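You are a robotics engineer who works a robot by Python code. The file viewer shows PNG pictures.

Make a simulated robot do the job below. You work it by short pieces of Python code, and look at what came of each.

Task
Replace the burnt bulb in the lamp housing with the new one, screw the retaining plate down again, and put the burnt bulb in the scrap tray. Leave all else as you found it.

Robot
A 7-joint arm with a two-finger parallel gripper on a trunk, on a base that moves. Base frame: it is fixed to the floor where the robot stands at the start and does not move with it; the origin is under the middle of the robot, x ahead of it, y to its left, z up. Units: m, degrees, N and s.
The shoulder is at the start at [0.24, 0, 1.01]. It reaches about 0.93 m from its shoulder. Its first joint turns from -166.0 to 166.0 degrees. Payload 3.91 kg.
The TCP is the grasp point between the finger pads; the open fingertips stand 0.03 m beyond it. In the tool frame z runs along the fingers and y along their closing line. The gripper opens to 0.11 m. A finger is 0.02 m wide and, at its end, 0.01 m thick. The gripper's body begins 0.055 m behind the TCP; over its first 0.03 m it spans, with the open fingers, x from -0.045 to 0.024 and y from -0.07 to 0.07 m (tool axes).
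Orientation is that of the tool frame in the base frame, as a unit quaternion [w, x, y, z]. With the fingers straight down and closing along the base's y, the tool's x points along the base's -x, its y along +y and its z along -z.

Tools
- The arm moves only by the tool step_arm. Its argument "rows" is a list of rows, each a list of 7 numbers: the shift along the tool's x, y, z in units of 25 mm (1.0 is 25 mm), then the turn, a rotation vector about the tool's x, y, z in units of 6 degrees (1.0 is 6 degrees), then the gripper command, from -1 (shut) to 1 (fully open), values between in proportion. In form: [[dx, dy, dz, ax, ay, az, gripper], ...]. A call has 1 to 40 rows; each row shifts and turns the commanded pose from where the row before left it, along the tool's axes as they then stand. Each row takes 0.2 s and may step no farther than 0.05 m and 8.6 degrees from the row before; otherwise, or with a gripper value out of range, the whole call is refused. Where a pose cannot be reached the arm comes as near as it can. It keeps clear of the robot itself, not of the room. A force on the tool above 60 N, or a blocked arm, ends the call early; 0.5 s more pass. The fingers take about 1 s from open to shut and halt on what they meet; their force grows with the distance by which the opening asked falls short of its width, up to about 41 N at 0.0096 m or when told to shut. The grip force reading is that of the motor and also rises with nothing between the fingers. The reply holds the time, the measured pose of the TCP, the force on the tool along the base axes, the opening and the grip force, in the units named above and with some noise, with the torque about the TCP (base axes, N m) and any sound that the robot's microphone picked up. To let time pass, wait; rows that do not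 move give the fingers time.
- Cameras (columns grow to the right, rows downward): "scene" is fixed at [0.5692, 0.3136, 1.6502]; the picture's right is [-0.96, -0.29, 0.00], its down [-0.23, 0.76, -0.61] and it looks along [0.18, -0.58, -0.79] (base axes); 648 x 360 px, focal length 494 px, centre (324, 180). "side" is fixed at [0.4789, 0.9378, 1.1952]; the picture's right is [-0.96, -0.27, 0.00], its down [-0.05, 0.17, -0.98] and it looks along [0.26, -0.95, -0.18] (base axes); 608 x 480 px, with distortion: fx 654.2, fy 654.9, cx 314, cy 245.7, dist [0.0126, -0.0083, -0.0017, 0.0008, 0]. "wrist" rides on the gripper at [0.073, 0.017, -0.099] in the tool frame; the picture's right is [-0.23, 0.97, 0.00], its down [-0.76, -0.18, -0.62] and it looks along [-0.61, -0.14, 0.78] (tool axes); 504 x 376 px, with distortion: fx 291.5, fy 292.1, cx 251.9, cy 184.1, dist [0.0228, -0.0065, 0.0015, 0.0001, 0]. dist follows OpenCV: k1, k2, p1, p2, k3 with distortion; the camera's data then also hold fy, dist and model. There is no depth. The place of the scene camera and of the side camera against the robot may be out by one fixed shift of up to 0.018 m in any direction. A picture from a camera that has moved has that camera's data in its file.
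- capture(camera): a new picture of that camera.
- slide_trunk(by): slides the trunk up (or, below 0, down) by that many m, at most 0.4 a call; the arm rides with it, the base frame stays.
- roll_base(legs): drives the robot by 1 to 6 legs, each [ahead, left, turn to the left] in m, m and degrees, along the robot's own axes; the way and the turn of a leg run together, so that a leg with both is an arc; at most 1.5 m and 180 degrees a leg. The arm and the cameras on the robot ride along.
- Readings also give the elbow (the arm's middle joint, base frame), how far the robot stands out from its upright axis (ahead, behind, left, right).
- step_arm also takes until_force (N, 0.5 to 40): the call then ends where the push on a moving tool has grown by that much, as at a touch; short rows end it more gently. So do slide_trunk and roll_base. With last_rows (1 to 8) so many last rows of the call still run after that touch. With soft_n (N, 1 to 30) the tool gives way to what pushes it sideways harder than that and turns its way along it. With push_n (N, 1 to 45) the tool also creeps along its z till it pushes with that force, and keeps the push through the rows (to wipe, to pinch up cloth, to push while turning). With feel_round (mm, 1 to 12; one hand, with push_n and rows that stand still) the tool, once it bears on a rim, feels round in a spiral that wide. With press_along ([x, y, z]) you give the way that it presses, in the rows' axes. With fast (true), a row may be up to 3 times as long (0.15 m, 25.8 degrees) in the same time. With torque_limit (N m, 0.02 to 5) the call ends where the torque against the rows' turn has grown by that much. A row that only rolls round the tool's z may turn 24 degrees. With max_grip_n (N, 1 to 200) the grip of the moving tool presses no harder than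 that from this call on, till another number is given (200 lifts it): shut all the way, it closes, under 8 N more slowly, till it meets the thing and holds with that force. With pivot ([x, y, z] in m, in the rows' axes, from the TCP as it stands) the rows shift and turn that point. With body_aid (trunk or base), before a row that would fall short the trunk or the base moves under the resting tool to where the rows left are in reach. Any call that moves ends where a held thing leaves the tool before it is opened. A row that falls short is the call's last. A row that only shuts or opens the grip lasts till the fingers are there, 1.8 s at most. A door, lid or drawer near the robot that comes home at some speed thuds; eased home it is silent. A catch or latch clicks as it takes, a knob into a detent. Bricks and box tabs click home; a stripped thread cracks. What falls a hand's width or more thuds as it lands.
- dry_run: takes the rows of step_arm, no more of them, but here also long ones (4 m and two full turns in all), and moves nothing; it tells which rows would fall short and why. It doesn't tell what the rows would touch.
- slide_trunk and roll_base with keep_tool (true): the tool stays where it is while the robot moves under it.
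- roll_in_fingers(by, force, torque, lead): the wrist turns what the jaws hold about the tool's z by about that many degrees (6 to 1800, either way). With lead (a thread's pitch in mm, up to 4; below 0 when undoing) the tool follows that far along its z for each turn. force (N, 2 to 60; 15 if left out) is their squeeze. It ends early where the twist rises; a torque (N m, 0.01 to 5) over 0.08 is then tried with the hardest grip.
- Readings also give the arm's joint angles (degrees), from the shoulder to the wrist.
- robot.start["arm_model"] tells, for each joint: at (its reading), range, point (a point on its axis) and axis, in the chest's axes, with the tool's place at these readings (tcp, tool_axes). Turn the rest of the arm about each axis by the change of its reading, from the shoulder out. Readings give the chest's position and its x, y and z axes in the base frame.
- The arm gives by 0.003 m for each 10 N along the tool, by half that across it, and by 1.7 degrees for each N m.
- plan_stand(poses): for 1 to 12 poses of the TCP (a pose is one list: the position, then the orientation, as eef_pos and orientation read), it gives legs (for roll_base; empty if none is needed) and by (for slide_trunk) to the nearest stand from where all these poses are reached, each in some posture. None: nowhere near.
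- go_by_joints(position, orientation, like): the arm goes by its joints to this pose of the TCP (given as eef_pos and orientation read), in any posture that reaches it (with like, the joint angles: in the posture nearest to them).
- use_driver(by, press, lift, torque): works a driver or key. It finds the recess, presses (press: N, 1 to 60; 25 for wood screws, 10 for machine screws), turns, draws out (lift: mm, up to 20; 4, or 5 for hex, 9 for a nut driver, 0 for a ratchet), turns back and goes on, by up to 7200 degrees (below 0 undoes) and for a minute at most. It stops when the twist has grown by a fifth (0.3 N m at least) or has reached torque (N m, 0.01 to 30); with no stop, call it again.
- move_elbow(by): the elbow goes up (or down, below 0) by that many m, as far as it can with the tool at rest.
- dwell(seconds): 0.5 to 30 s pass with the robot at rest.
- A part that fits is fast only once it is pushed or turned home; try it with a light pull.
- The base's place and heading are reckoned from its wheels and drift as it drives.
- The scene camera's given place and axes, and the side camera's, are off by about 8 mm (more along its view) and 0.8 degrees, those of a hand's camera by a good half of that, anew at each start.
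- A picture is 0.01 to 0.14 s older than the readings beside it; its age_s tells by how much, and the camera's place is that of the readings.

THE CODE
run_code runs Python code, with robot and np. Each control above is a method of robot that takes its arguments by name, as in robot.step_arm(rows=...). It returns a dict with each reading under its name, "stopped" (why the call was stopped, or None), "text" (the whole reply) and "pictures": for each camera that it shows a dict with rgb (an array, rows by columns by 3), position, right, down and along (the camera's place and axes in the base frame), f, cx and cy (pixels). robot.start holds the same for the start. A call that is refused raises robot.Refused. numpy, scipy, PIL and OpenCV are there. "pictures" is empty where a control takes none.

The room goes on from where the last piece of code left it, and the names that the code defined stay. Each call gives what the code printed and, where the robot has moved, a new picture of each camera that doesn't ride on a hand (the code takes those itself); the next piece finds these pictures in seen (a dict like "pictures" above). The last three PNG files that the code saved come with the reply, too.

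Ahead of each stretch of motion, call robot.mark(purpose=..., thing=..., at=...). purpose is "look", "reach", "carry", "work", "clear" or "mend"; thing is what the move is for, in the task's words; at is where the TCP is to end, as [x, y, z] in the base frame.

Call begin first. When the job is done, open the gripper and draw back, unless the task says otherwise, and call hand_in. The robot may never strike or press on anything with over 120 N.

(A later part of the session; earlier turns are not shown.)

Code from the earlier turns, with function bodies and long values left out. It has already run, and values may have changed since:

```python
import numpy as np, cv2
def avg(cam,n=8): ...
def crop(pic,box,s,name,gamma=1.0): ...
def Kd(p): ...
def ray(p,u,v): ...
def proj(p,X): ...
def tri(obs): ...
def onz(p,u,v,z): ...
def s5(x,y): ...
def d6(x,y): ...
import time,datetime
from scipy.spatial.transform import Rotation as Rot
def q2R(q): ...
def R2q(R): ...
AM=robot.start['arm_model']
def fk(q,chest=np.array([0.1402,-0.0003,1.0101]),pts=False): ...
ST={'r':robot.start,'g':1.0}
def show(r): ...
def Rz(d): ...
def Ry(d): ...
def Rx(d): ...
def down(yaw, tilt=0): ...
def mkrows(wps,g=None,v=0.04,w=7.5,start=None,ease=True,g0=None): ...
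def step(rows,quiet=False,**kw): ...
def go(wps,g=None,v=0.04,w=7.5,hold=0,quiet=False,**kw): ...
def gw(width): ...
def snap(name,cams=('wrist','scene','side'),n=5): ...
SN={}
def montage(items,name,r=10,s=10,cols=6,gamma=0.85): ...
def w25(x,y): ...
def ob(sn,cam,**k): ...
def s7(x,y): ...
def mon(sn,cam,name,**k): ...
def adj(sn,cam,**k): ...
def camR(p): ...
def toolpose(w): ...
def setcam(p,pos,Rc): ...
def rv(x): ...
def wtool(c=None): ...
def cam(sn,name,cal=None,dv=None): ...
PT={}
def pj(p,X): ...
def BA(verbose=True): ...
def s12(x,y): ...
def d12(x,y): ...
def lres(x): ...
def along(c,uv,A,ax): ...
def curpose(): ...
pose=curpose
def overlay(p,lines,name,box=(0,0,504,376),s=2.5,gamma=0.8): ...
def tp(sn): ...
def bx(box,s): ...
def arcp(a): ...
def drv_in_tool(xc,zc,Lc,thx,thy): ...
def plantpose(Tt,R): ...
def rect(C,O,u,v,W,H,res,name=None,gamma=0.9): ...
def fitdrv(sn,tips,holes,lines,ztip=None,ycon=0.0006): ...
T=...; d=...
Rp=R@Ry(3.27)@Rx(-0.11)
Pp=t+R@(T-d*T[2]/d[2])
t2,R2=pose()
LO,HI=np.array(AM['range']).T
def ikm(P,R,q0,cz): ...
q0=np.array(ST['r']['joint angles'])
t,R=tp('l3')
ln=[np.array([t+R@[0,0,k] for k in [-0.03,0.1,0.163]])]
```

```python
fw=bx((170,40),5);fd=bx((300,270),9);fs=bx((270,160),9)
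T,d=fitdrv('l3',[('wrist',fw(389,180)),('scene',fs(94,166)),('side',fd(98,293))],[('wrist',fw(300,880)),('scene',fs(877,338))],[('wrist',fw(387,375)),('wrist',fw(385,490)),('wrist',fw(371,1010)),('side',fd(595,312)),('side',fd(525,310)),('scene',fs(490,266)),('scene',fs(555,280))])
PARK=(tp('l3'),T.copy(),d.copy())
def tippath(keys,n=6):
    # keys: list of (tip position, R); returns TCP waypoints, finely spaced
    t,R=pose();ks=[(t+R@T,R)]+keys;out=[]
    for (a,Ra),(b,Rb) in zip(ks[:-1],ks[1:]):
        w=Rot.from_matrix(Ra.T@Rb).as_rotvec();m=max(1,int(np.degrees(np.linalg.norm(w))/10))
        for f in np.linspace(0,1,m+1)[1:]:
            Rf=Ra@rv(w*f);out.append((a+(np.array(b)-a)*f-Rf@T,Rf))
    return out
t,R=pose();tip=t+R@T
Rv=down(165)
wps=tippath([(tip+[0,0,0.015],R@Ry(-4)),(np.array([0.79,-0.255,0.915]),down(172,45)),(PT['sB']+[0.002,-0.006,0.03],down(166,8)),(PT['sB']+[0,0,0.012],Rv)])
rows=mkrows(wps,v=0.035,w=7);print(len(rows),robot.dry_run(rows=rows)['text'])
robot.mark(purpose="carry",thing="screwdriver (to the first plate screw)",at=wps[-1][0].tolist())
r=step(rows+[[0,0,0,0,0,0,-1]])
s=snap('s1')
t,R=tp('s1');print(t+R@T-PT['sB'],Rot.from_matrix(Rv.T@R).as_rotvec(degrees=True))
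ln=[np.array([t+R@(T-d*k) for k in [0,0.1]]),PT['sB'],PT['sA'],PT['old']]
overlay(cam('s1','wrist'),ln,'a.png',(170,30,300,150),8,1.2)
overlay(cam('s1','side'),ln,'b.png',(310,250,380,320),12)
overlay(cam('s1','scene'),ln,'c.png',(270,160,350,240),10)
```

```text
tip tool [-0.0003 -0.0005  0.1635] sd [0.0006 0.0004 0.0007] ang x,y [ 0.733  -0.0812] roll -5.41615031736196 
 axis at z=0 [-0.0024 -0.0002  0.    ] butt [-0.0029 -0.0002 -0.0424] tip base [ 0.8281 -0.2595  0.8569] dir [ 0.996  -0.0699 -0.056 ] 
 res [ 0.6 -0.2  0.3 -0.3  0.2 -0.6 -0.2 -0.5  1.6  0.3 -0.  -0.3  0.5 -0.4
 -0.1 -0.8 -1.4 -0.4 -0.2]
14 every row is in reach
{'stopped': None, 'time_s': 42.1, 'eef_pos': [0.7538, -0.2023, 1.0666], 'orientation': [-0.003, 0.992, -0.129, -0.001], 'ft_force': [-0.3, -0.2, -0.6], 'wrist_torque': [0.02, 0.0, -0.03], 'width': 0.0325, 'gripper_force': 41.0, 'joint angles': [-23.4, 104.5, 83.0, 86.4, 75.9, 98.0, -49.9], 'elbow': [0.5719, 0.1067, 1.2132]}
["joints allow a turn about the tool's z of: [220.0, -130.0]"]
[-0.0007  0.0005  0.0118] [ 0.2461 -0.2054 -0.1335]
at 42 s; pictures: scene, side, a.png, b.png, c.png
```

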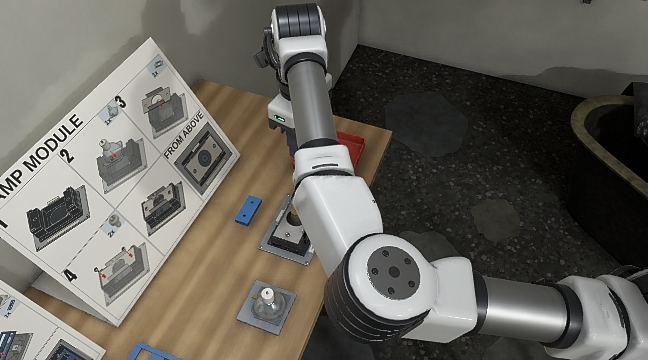

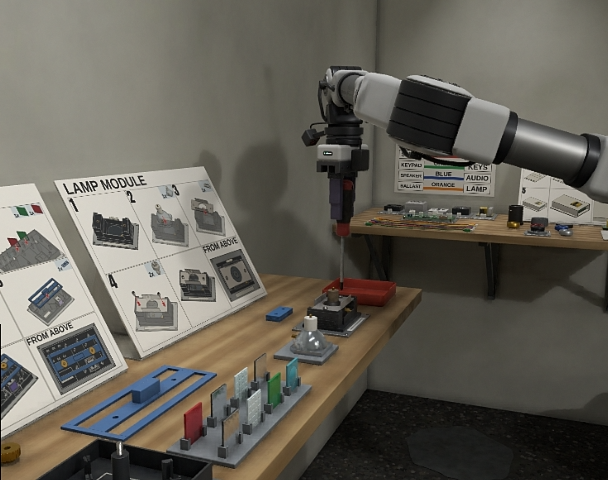

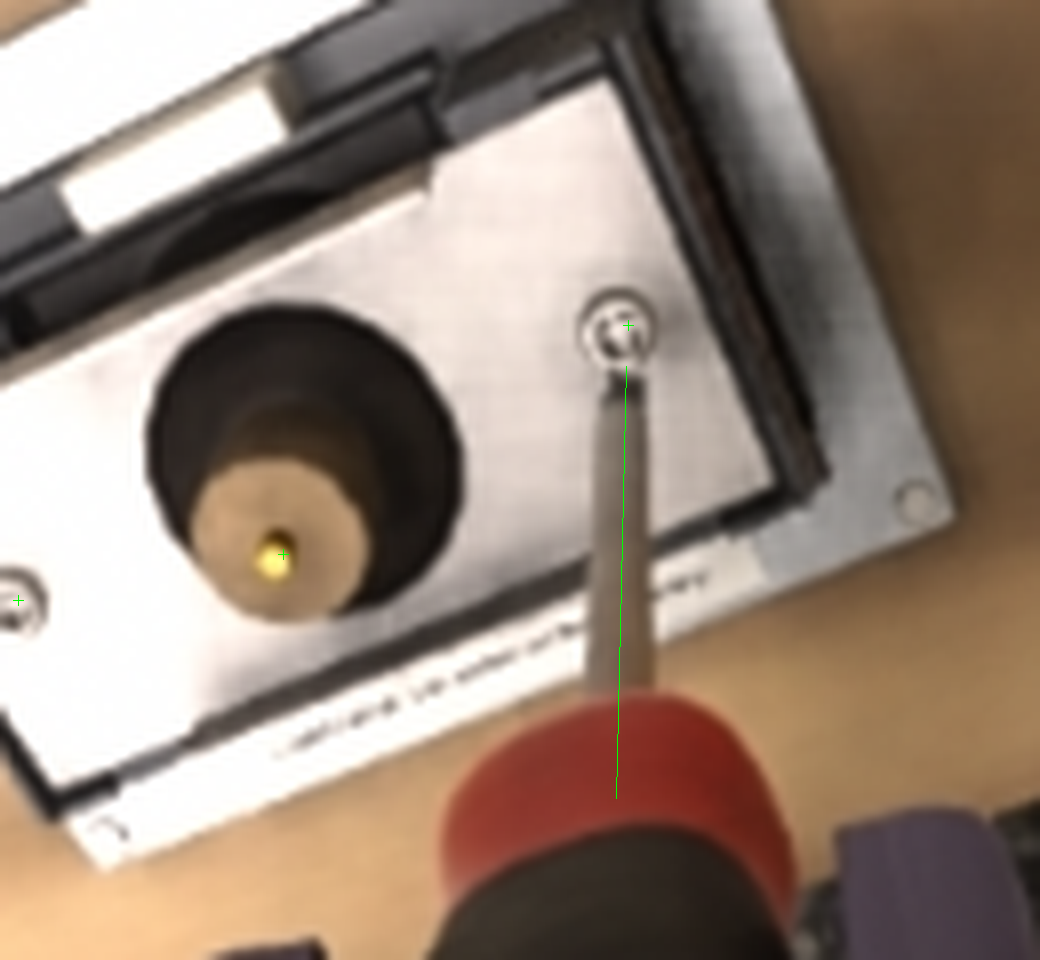

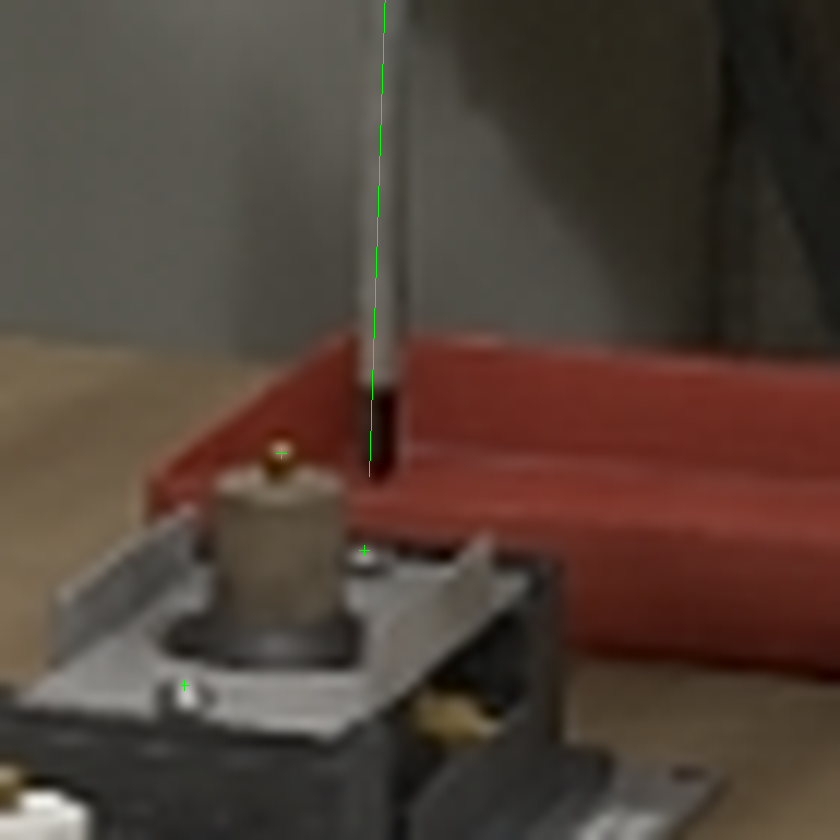

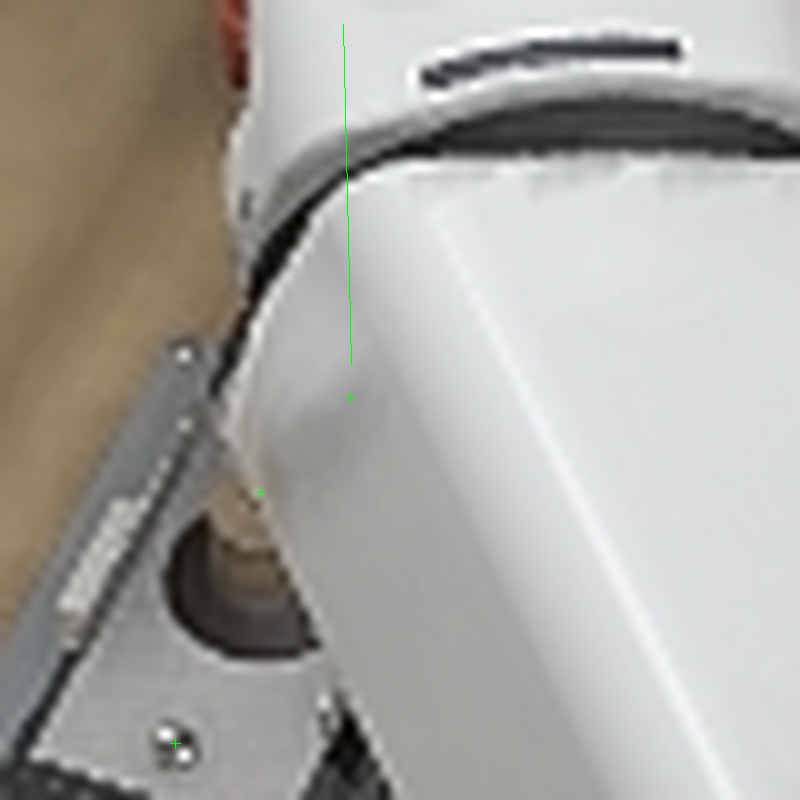

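```python
fw=bx((170,30),8);fd=bx((310,250),12)
ob('s1','wrist',sB=fw(616,336),old=fw(274,562),c1=fw(915,503),k1=fw(957,517),c4=fw(110,834))
s=SN['s1']['wrist'];C=cam('s1','wrist')
for n in ['sA','c2','new','bA','bB','c3','tc']: print(n,pj(C,PT[n]))
mon(['s1'],['wrist'],'a.png',gamma=1.3)
crop(s,(0,0,504,200),2.5,'b.png',1.2)
```

```text
sA [171.821  104.6224]
c2 [250.4005  -1.3388]
new [ 78.383 174.387]
bA [135.0205 -28.6535]
bB [168.5004 -48.9848]
c3 [134.6439  59.1155]
tc [547.8949  35.1014]
at 42 s; pictures: a.png, b.png
```

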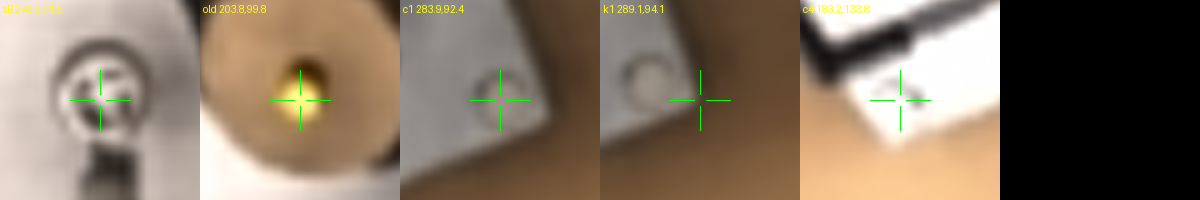

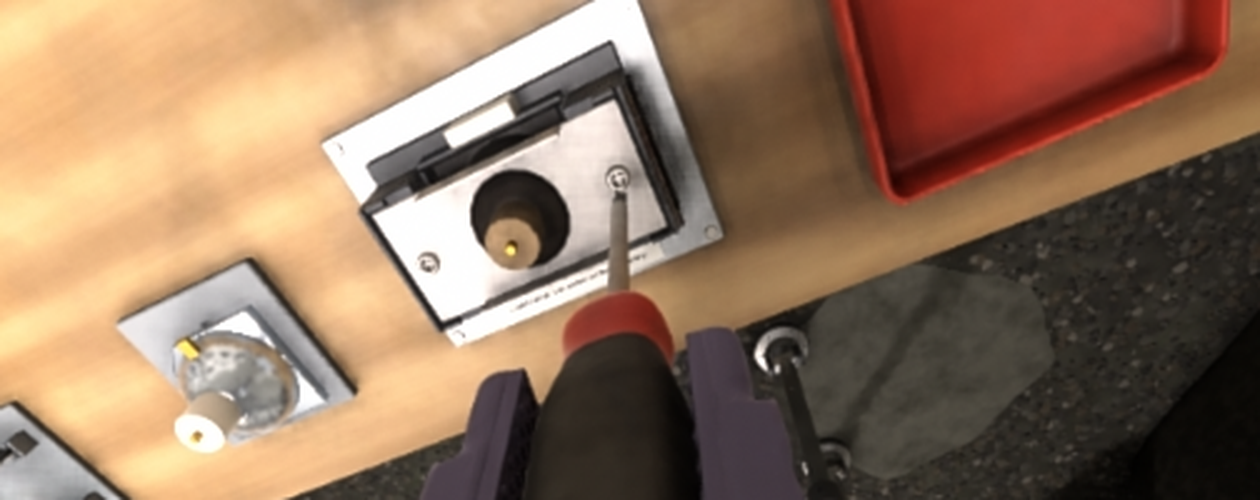

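```python
adj('s1','wrist',sB=(.2,0),k1=(-.5,.4),c4=(-.2,0))
ob('s1','wrist',sA=w25(428,265),new=w25(195,437),c3=w25(336,151))
BA()
T,d=fitdrv('s1',[('side',fd(376,484))],[],[('wrist',fw(625,400)),('wrist',fw(621,680)),('wrist',fw(618,830)),('side',fd(380,380)),('side',fd(388,10))],ztip=None) if 0 else (T,d)
t,R=tp('s1')
C=cam('s1','wrist');D=cam('s1','side')
print('pred tip wrist',(pj(C,t+R@T)-[170,30]+.5)*8,'side',(pj(D,t+R@T)-[310,250]+.5)*12,'screw side',(pj(D,PT['sB'])-[310,250]+.5)*12)
X,e=tri([(C,*fw(625,374)),(D,*fd(376,484))]);print(X,e,R.T@(X-t),X-PT['sB'],t+R@T-PT['sB'])
```

```text
cost 36.90223822392076 f [ 0.0097  0.0008  0.0304  0.0233  0.046   0.0252 -0.0636]
wrist [ 0.0083  0.0053 -0.0031 -0.0027  0.0061  0.001 ] [0.0005 0.0003 0.0006 0.0014 0.002  0.0016]
scene [-0.0046  0.0107  0.0121 -0.0072  0.0051 -0.0076] [0.0036 0.0035 0.0046 0.0045 0.0041 0.0026]
side [0.0041 0.0044 0.003  0.001  0.0151 0.0076] [0.0034 0.0042 0.0039 0.0028 0.0036 0.0027]
l1 [-0.0003  0.0003  0.0001 -0.0004 -0.0003  0.0003]
s1 [ 0.0001 -0.0007  0.0001 -0.0009 -0.0001  0.0006]
v1 [ 0.0001  0.0003 -0.0001  0.0006 -0.0005 -0.0002]
w1 [ 0.      0.0003  0.      0.0005 -0.0001  0.    ]
w2 [ 0.0001  0.0002 -0.0007  0.0005 -0.0002  0.001 ]
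w3 [ 0.0001 -0.0006  0.0005 -0.0003 -0.0004 -0.0005]
bA [ 0.8625 -0.1481  0.8614] [0.0004 0.0005 0.0006]
bB [ 0.8599 -0.1816  0.8615] [0.0004 0.0004 0.0007]
c1 [ 0.7059 -0.2176  0.8547] [0.0004 0.0004 0.0005]
c2 [ 0.799  -0.2248  0.8547] [0.0003 0.0003 0.0005]
c3 [ 0.8086 -0.0958  0.8547] [0.0005 0.0007 0.0005]
c4 [ 0.7161 -0.0886  0.8548] [0.0005 0.0007 0.0005]
hole [ 0.8792 -0.2394  0.8812] [0.0004 0.0004 0.0008]
k1 [ 0.7009 -0.2216  0.8541] [0.0005 0.0004 0.0008]
k2 [ 0.8031 -0.2298  0.8531] [0.0003 0.0003 0.0005]
new [0.7504 0.0114 0.914 ] [0.0006 0.001  0.0007]
old [ 0.7573 -0.1566  0.916 ] [0.0003 0.0004 0.0005]
pB [ 0.9686 -0.2606  0.9101] [0.0008 0.0006 0.0008]
pBL [0.9813 0.118  0.855 ] [0.0014 0.0015 0.0008]
pBR [ 0.9326 -0.2955  0.855 ] [0.0006 0.0005 0.0006]
pTR [ 1.0795 -0.3125  1.1122] [0.0021 0.0028 0.0019]
ps [ 0.946  -0.2784  0.8744] [0.0006 0.0005 0.0006]
sA [ 0.7608 -0.1155  0.891 ] [0.0004 0.0006 0.0005]
sB [ 0.7543 -0.1985  0.891 ] [0.0003 0.0004 0.0005]
tc [ 0.6344 -0.4654  0.8501] [0.001  0.001  0.0013]
tip [ 0.8617 -0.4282  0.855 ] [0.0013 0.0027 0.0019]
[('v1', 'wrist', 'c2', array([-0.2,  1. ]))]
pred tip wrist [624.7379 367.0815] side [369.5325 475.2299] screw side [364.4439 550.0859]
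[ 0.7529 -0.1987  0.9016] [7.951812586597947e-05, 7.95181258658084e-05] [-0.0014 -0.0007  0.1647] [-0.0015 -0.0002  0.0105] [-0.0004 -0.0007  0.0117]
at 42 s; pictures: none, as the robot has not moved
```

```python
T=np.array([-0.0011,-0.0006,0.1645])
t,R=pose()
robot.mark(purpose="work",thing="first plate screw (undo)",at=(t+[0.0013,0.0003,-0.012]).tolist())
r=go([(t+[0.0013,0.0003,-0.0055],R)],v=0.004)
print(pose()[0]-t)
r=robot.use_driver(by=-1440,press=10,lift=4);ST['r']=r;show(r)
def look(sn,target,names='abc'):
    snap(sn);t,R=tp(sn);print('tip-target',t+R@T-target,'z',R[:,2],'yaw',np.degrees(np.arctan2(-R[1,0],-R[0,0])))
    ln=[t+R@T,target]
    for c,nm,h,s in [('wrist','a',45,10),('side','b',25,18),('scene','c',25,18)]:
        C=cam(sn,c);u,v=np.round(pj(C,target)).astype(int)
        if c=='side': v-=8
        box=(u-h,v-h,u+h,v+h);BOX[c]=bx(box,s);overlay(C,ln,nm+'.png',box,s,1.1 if c=='wrist' else 0.8)
BOX={}
look('s2',PT['sB'])
```

```text
{'stopped': None, 'time_s': 42.9, 'eef_pos': [0.7564, -0.201, 1.0621], 'orientation': [-0.003, 0.992, -0.129, 0.0], 'ft_force': [0.2, -0.4, -1.3], 'wrist_torque': [-0.01, 0.0, 0.02], 'width': 0.0325, 'gripper_force': 41.1, 'joint angles': [-23.5, 104.1, 83.4, 86.5, 76.4, 97.5, -49.8], 'elbow': [0.5715, 0.1059, 1.2114]}
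["joints allow a turn about the tool's z of: [220.0, -130.0]"]
[ 0.0008  0.0004 -0.0051]
{'stopped': None, 'time_s': 105.2, 'eef_pos': [0.7545, -0.1968, 1.0605], 'orientation': [-0.003, 0.762, 0.647, 0.007], 'ft_force': [0.3, 0.5, -1.4], 'wrist_torque': [0.0, 0.02, 0.0], 'width': 0.0325, 'gripper_force': 40.8, 'joint angles': [-22.0, 124.6, 105.7, 87.0, 54.7, 79.4, -137.2], 'elbow': [0.5354, 0.0815, 1.3117]}
['turned: -553.0']
tip-target [0.0002 0.0021 0.0038] z [ 0.0064  0.0143 -0.9999] yaw -99.33137012796126
at 105 s; pictures: scene, side, a.png, b.png, c.png
```

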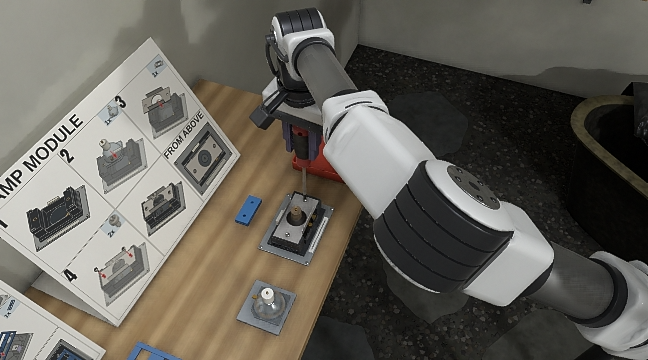

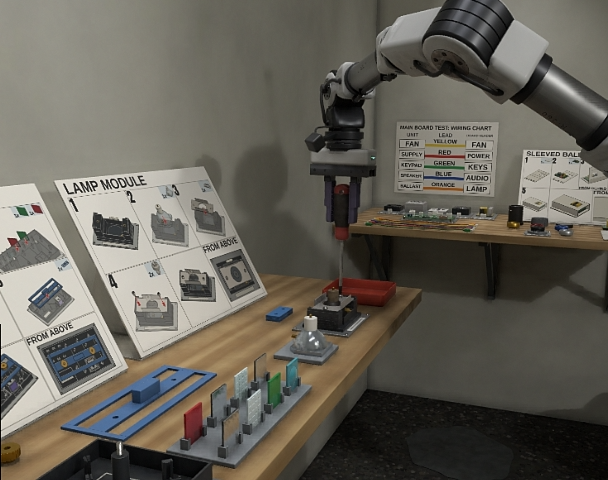

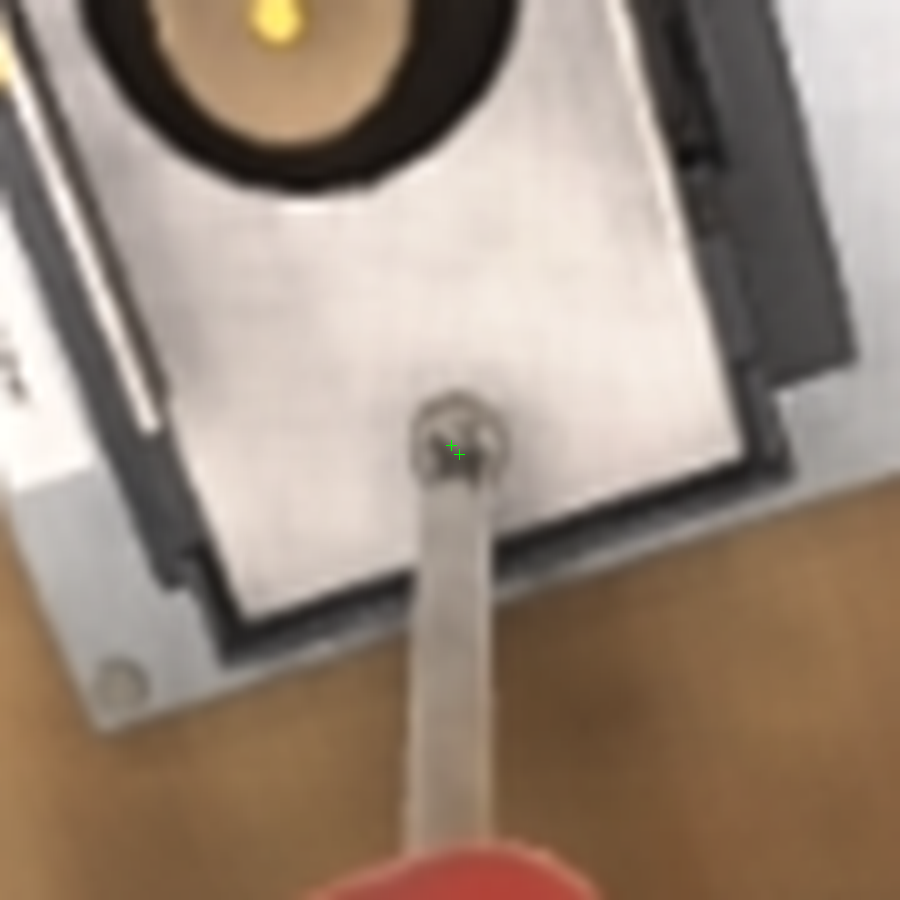

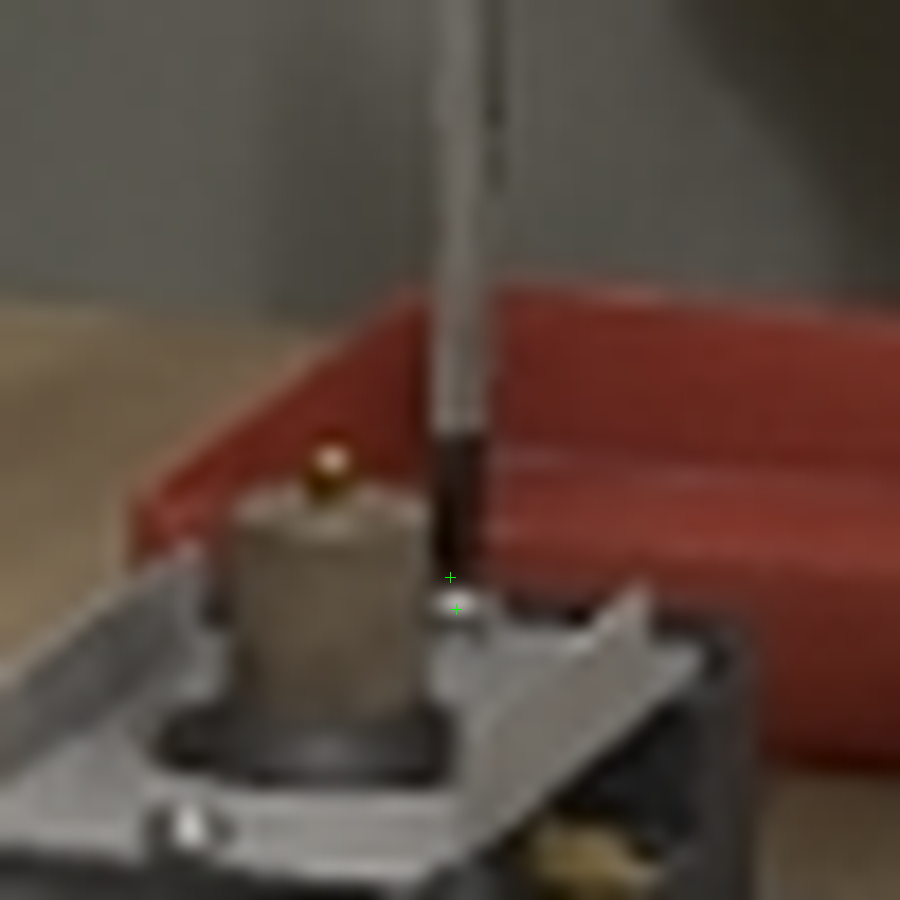

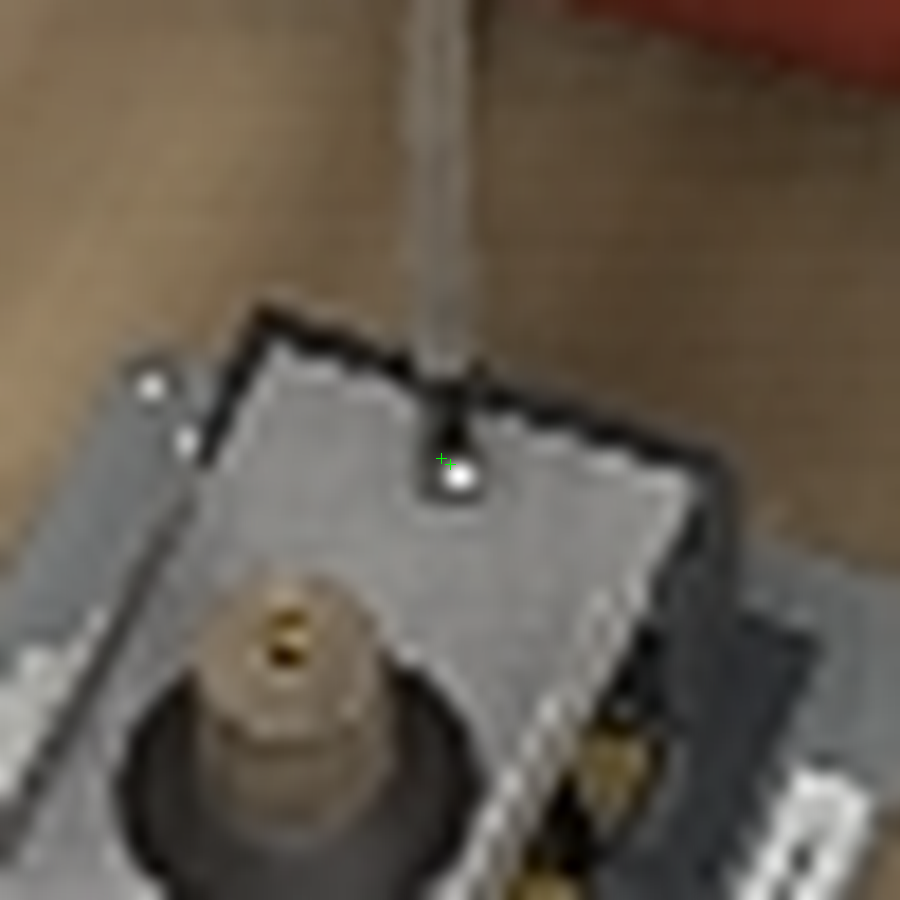

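```python
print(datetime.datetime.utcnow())
r=robot.use_driver(by=-1440,press=10,lift=4);ST['r']=r;show(r)
look('s3',PT['sB'])
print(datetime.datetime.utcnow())
```

```text
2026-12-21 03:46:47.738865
{'stopped': None, 'time_s': 157.3, 'eef_pos': [0.7549, -0.1982, 1.0635], 'orientation': [-0.004, 0.861, 0.509, 0.008], 'ft_force': [0.2, 0.1, -1.1], 'wrist_torque': [-0.01, 0.0, 0.03], 'width': 0.0328, 'gripper_force': 41.4, 'joint angles': [-24.2, 112.7, 92.3, 87.4, 68.0, 89.3, -123.8], 'elbow': [0.5554, 0.1025, 1.2621]}
['turned: -1183.0']
tip-target [0.0002 0.0018 0.0068] z [ 0.0084  0.0107 -0.9999] yaw -118.69497521323976
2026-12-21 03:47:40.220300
at 157 s; pictures: scene, side, a.png, b.png, c.png
```

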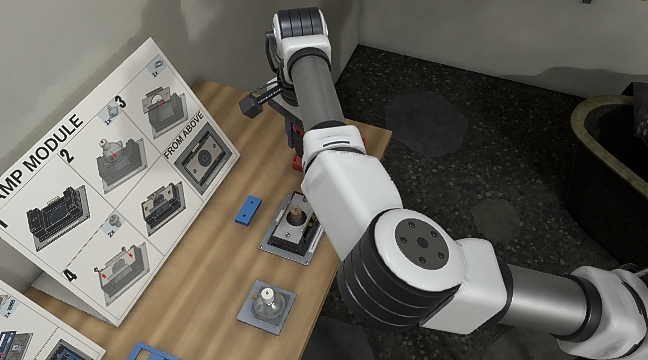

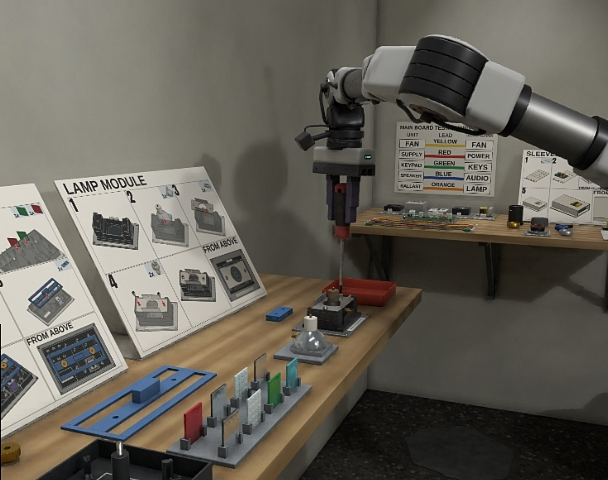

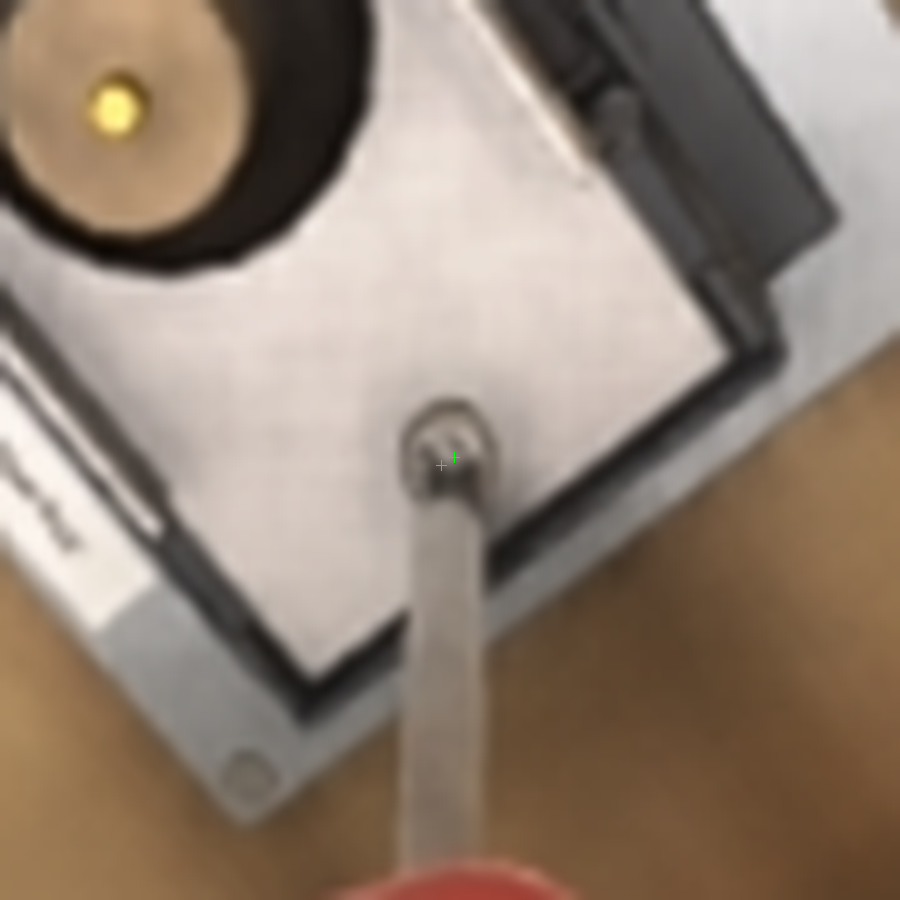

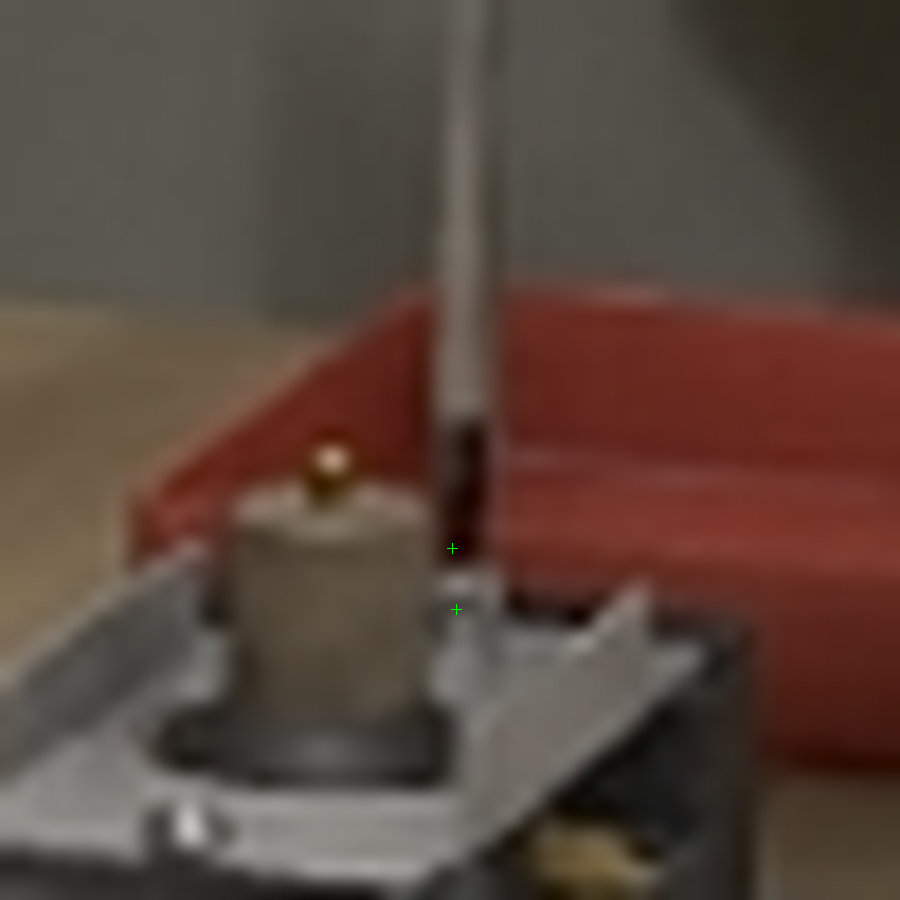

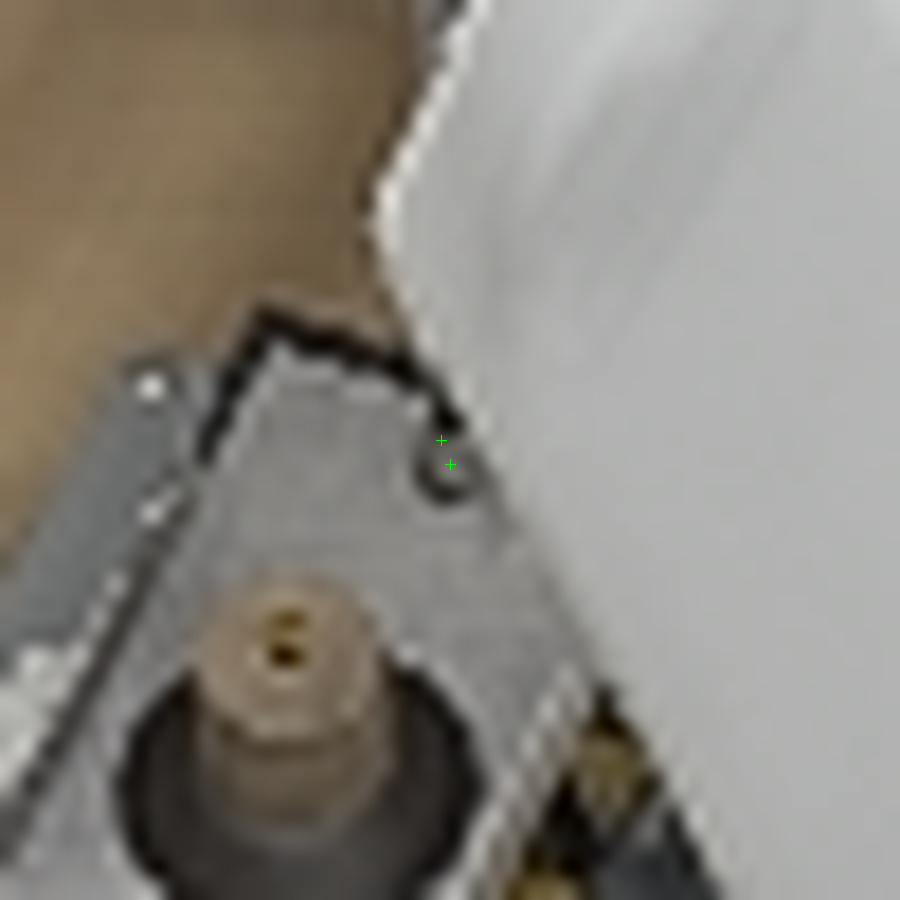

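```python
t,R=pose();tip=t+R@T
Rv=down(170)
wps=tippath([(tip+[0,0.002,0.018],down(235)),(np.array([0.756,-0.18,0.93]),down(220)),(np.array([0.759,-0.135,0.93]),down(190)),(PT['sA']+[0,-0.002,0.024],down(175)),(PT['sA']+[0,0,0.007],Rv)])
robot.mark(purpose="carry",thing="screwdriver (to the second plate screw)",at=wps[-1][0].tolist())
r=go(wps,v=0.02,w=8,hold=1)
look('s4',PT['sA'])
```

```text
{'stopped': None, 'time_s': 159.9, 'eef_pos': [0.7615, -0.116, 1.0608], 'orientation': [0.0, 0.996, -0.087, 0.001], 'ft_force': [-0.3, -1.0, -0.8], 'wrist_torque': [-0.01, -0.01, 0.01], 'width': 0.0328, 'gripper_force': 40.6, 'joint angles': [-34.9, 104.7, 82.9, 91.5, 75.1, 96.4, -48.5], 'elbow': [0.5457, 0.1714, 1.2155]}
["joints allow a turn about the tool's z of: [220.0, -130.0]"]
tip-target [-0.0016  0.0004  0.0046] z [-0.0005 -0.003  -1.    ] yaw 170.20871583439703
at 160 s; pictures: scene, side, a.png, b.png, c.png
```

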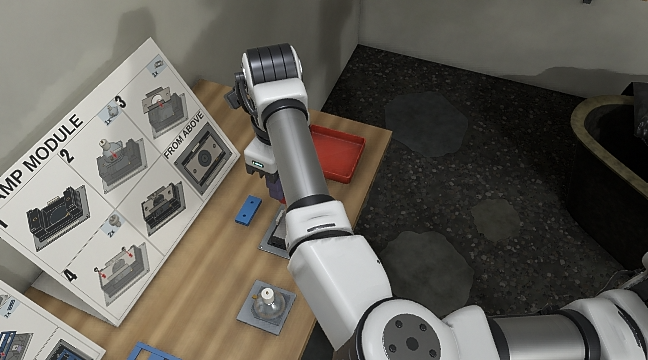

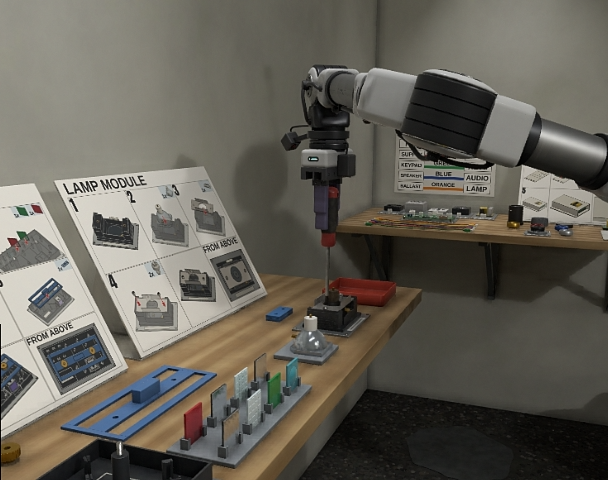

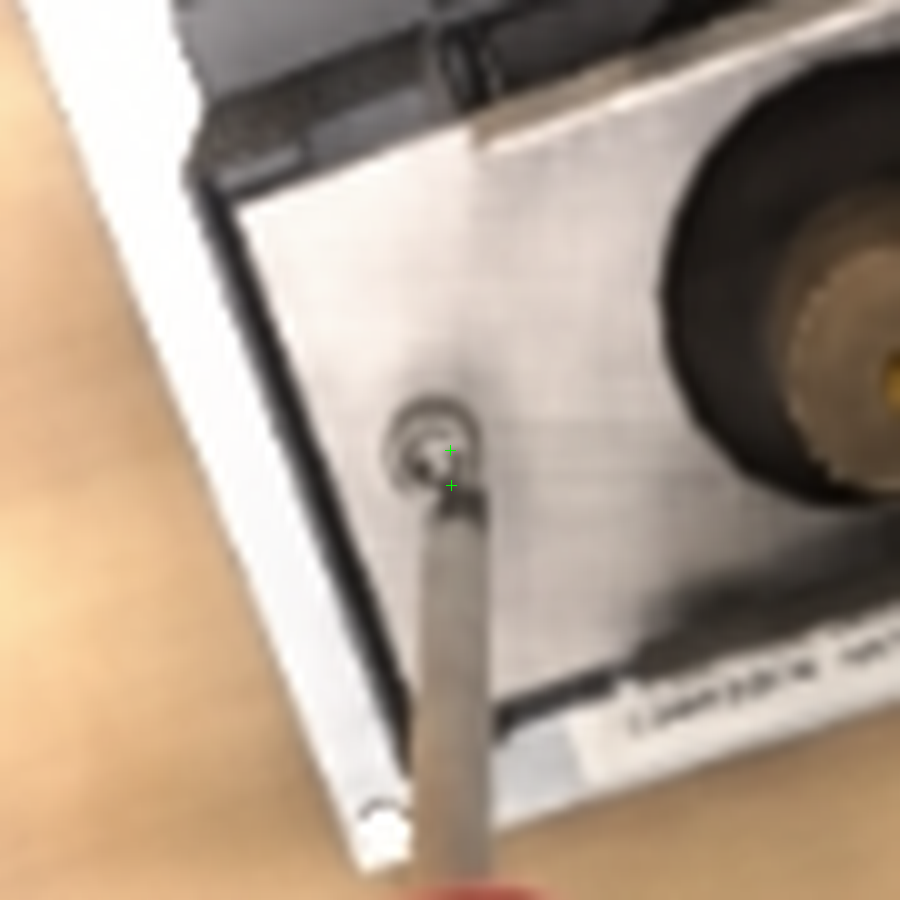

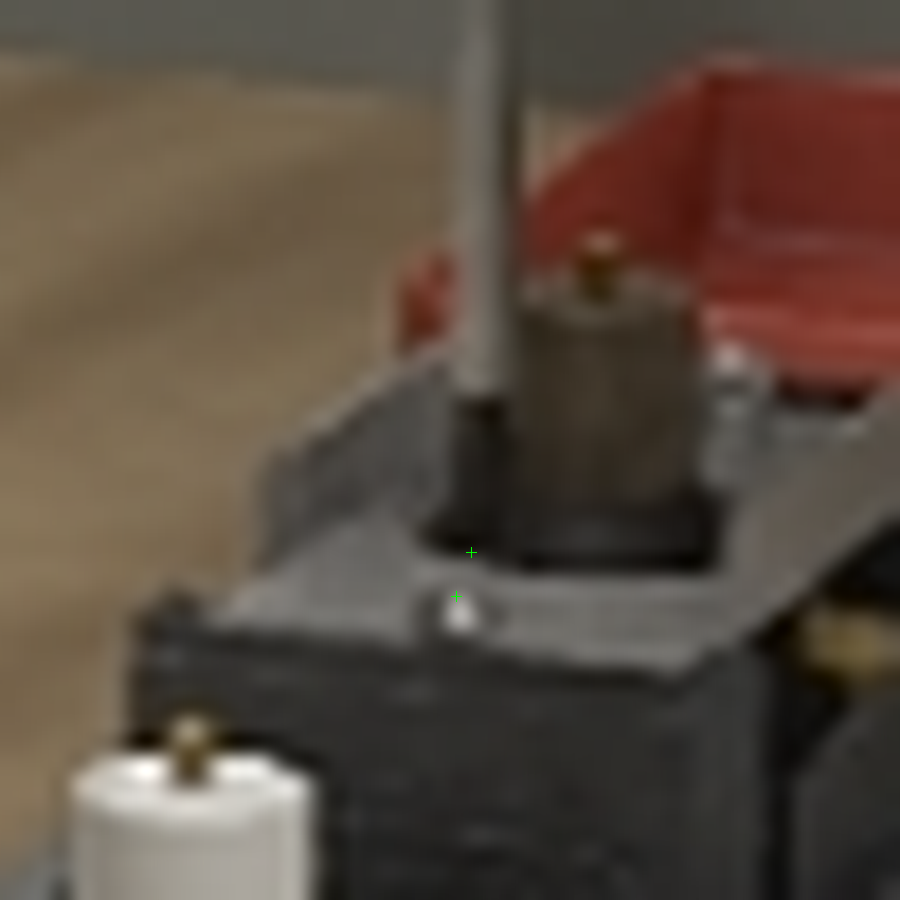

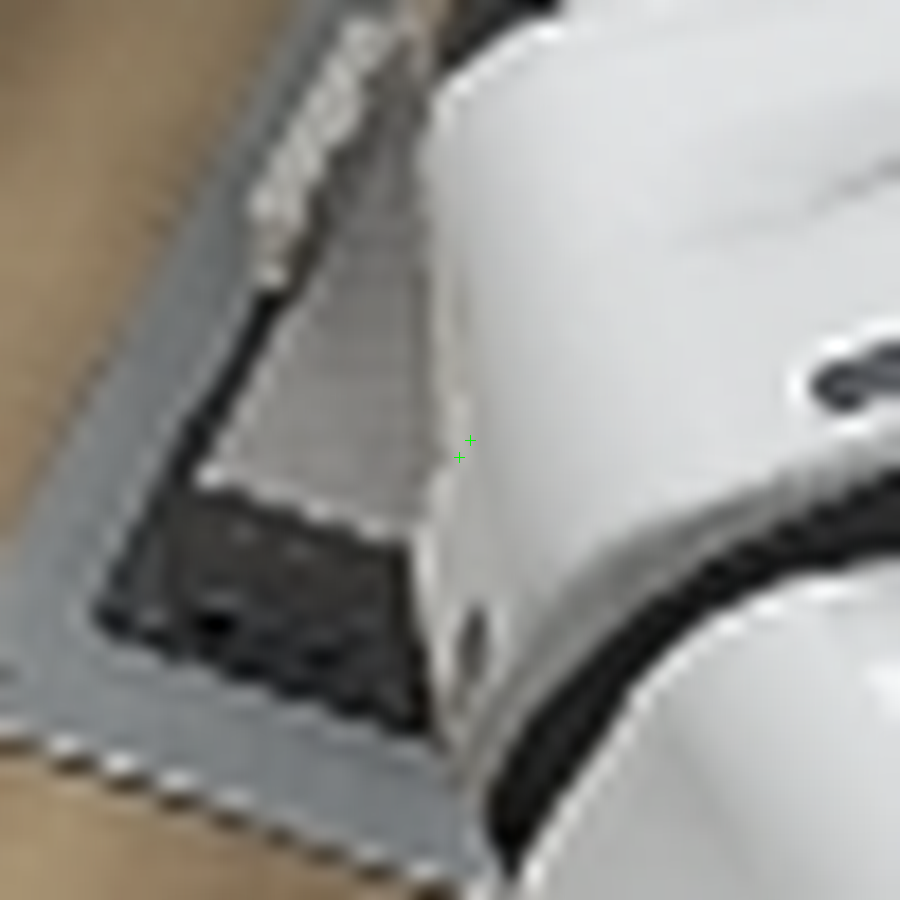

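```python
def delta(sn,target,**du):
    # du: per camera, column shift (px) from the tip's line to the target
    A=[];b=[]
    for c,v in du.items():
        C=cam(sn,c);u0=pj(C,target)[0];A.append([(pj(C,target+e)[0]-u0)/1e-3 for e in ([1e-3,0,0],[0,1e-3,0])]);b.append(v)
    return np.r_[np.linalg.lstsq(np.array(A),np.array(b),rcond=None)[0],0]
dl=delta('s4',PT['sA'],wrist=-2.4,side=-0.9);print(dl)
t,R=pose()
robot.mark(purpose="work",thing="second plate screw (undo)",at=(t+dl+[0,0,-0.006]).tolist())
r=go([(t+dl,R)],quiet=True);print(pose()[0]-t)
r=robot.use_driver(by=-1750,press=10,lift=4);ST['r']=r;show(r)
look('s5',PT['sA'])
```

```text
[0.0011 0.0019 0.    ]
[0.0021 0.0014 0.0014]
{'stopped': None, 'time_s': 213.6, 'eef_pos': [0.762, -0.113, 1.0593], 'orientation': [-0.005, 0.71, 0.704, 0.004], 'ft_force': [0.8, -0.5, -0.9], 'wrist_torque': [-0.02, 0.03, 0.01], 'width': 0.0325, 'gripper_force': 40.9, 'joint angles': [-33.6, 124.6, 103.4, 91.3, 55.2, 78.8, -139.5], 'elbow': [0.5081, 0.1386, 1.3173]}
['turned: -280.0']
tip-target [-0.0001  0.0046  0.0027] z [-0.002   0.0111 -0.9999] yaw -90.3342279448257
at 214 s; pictures: scene, side, a.png, b.png, c.png
```

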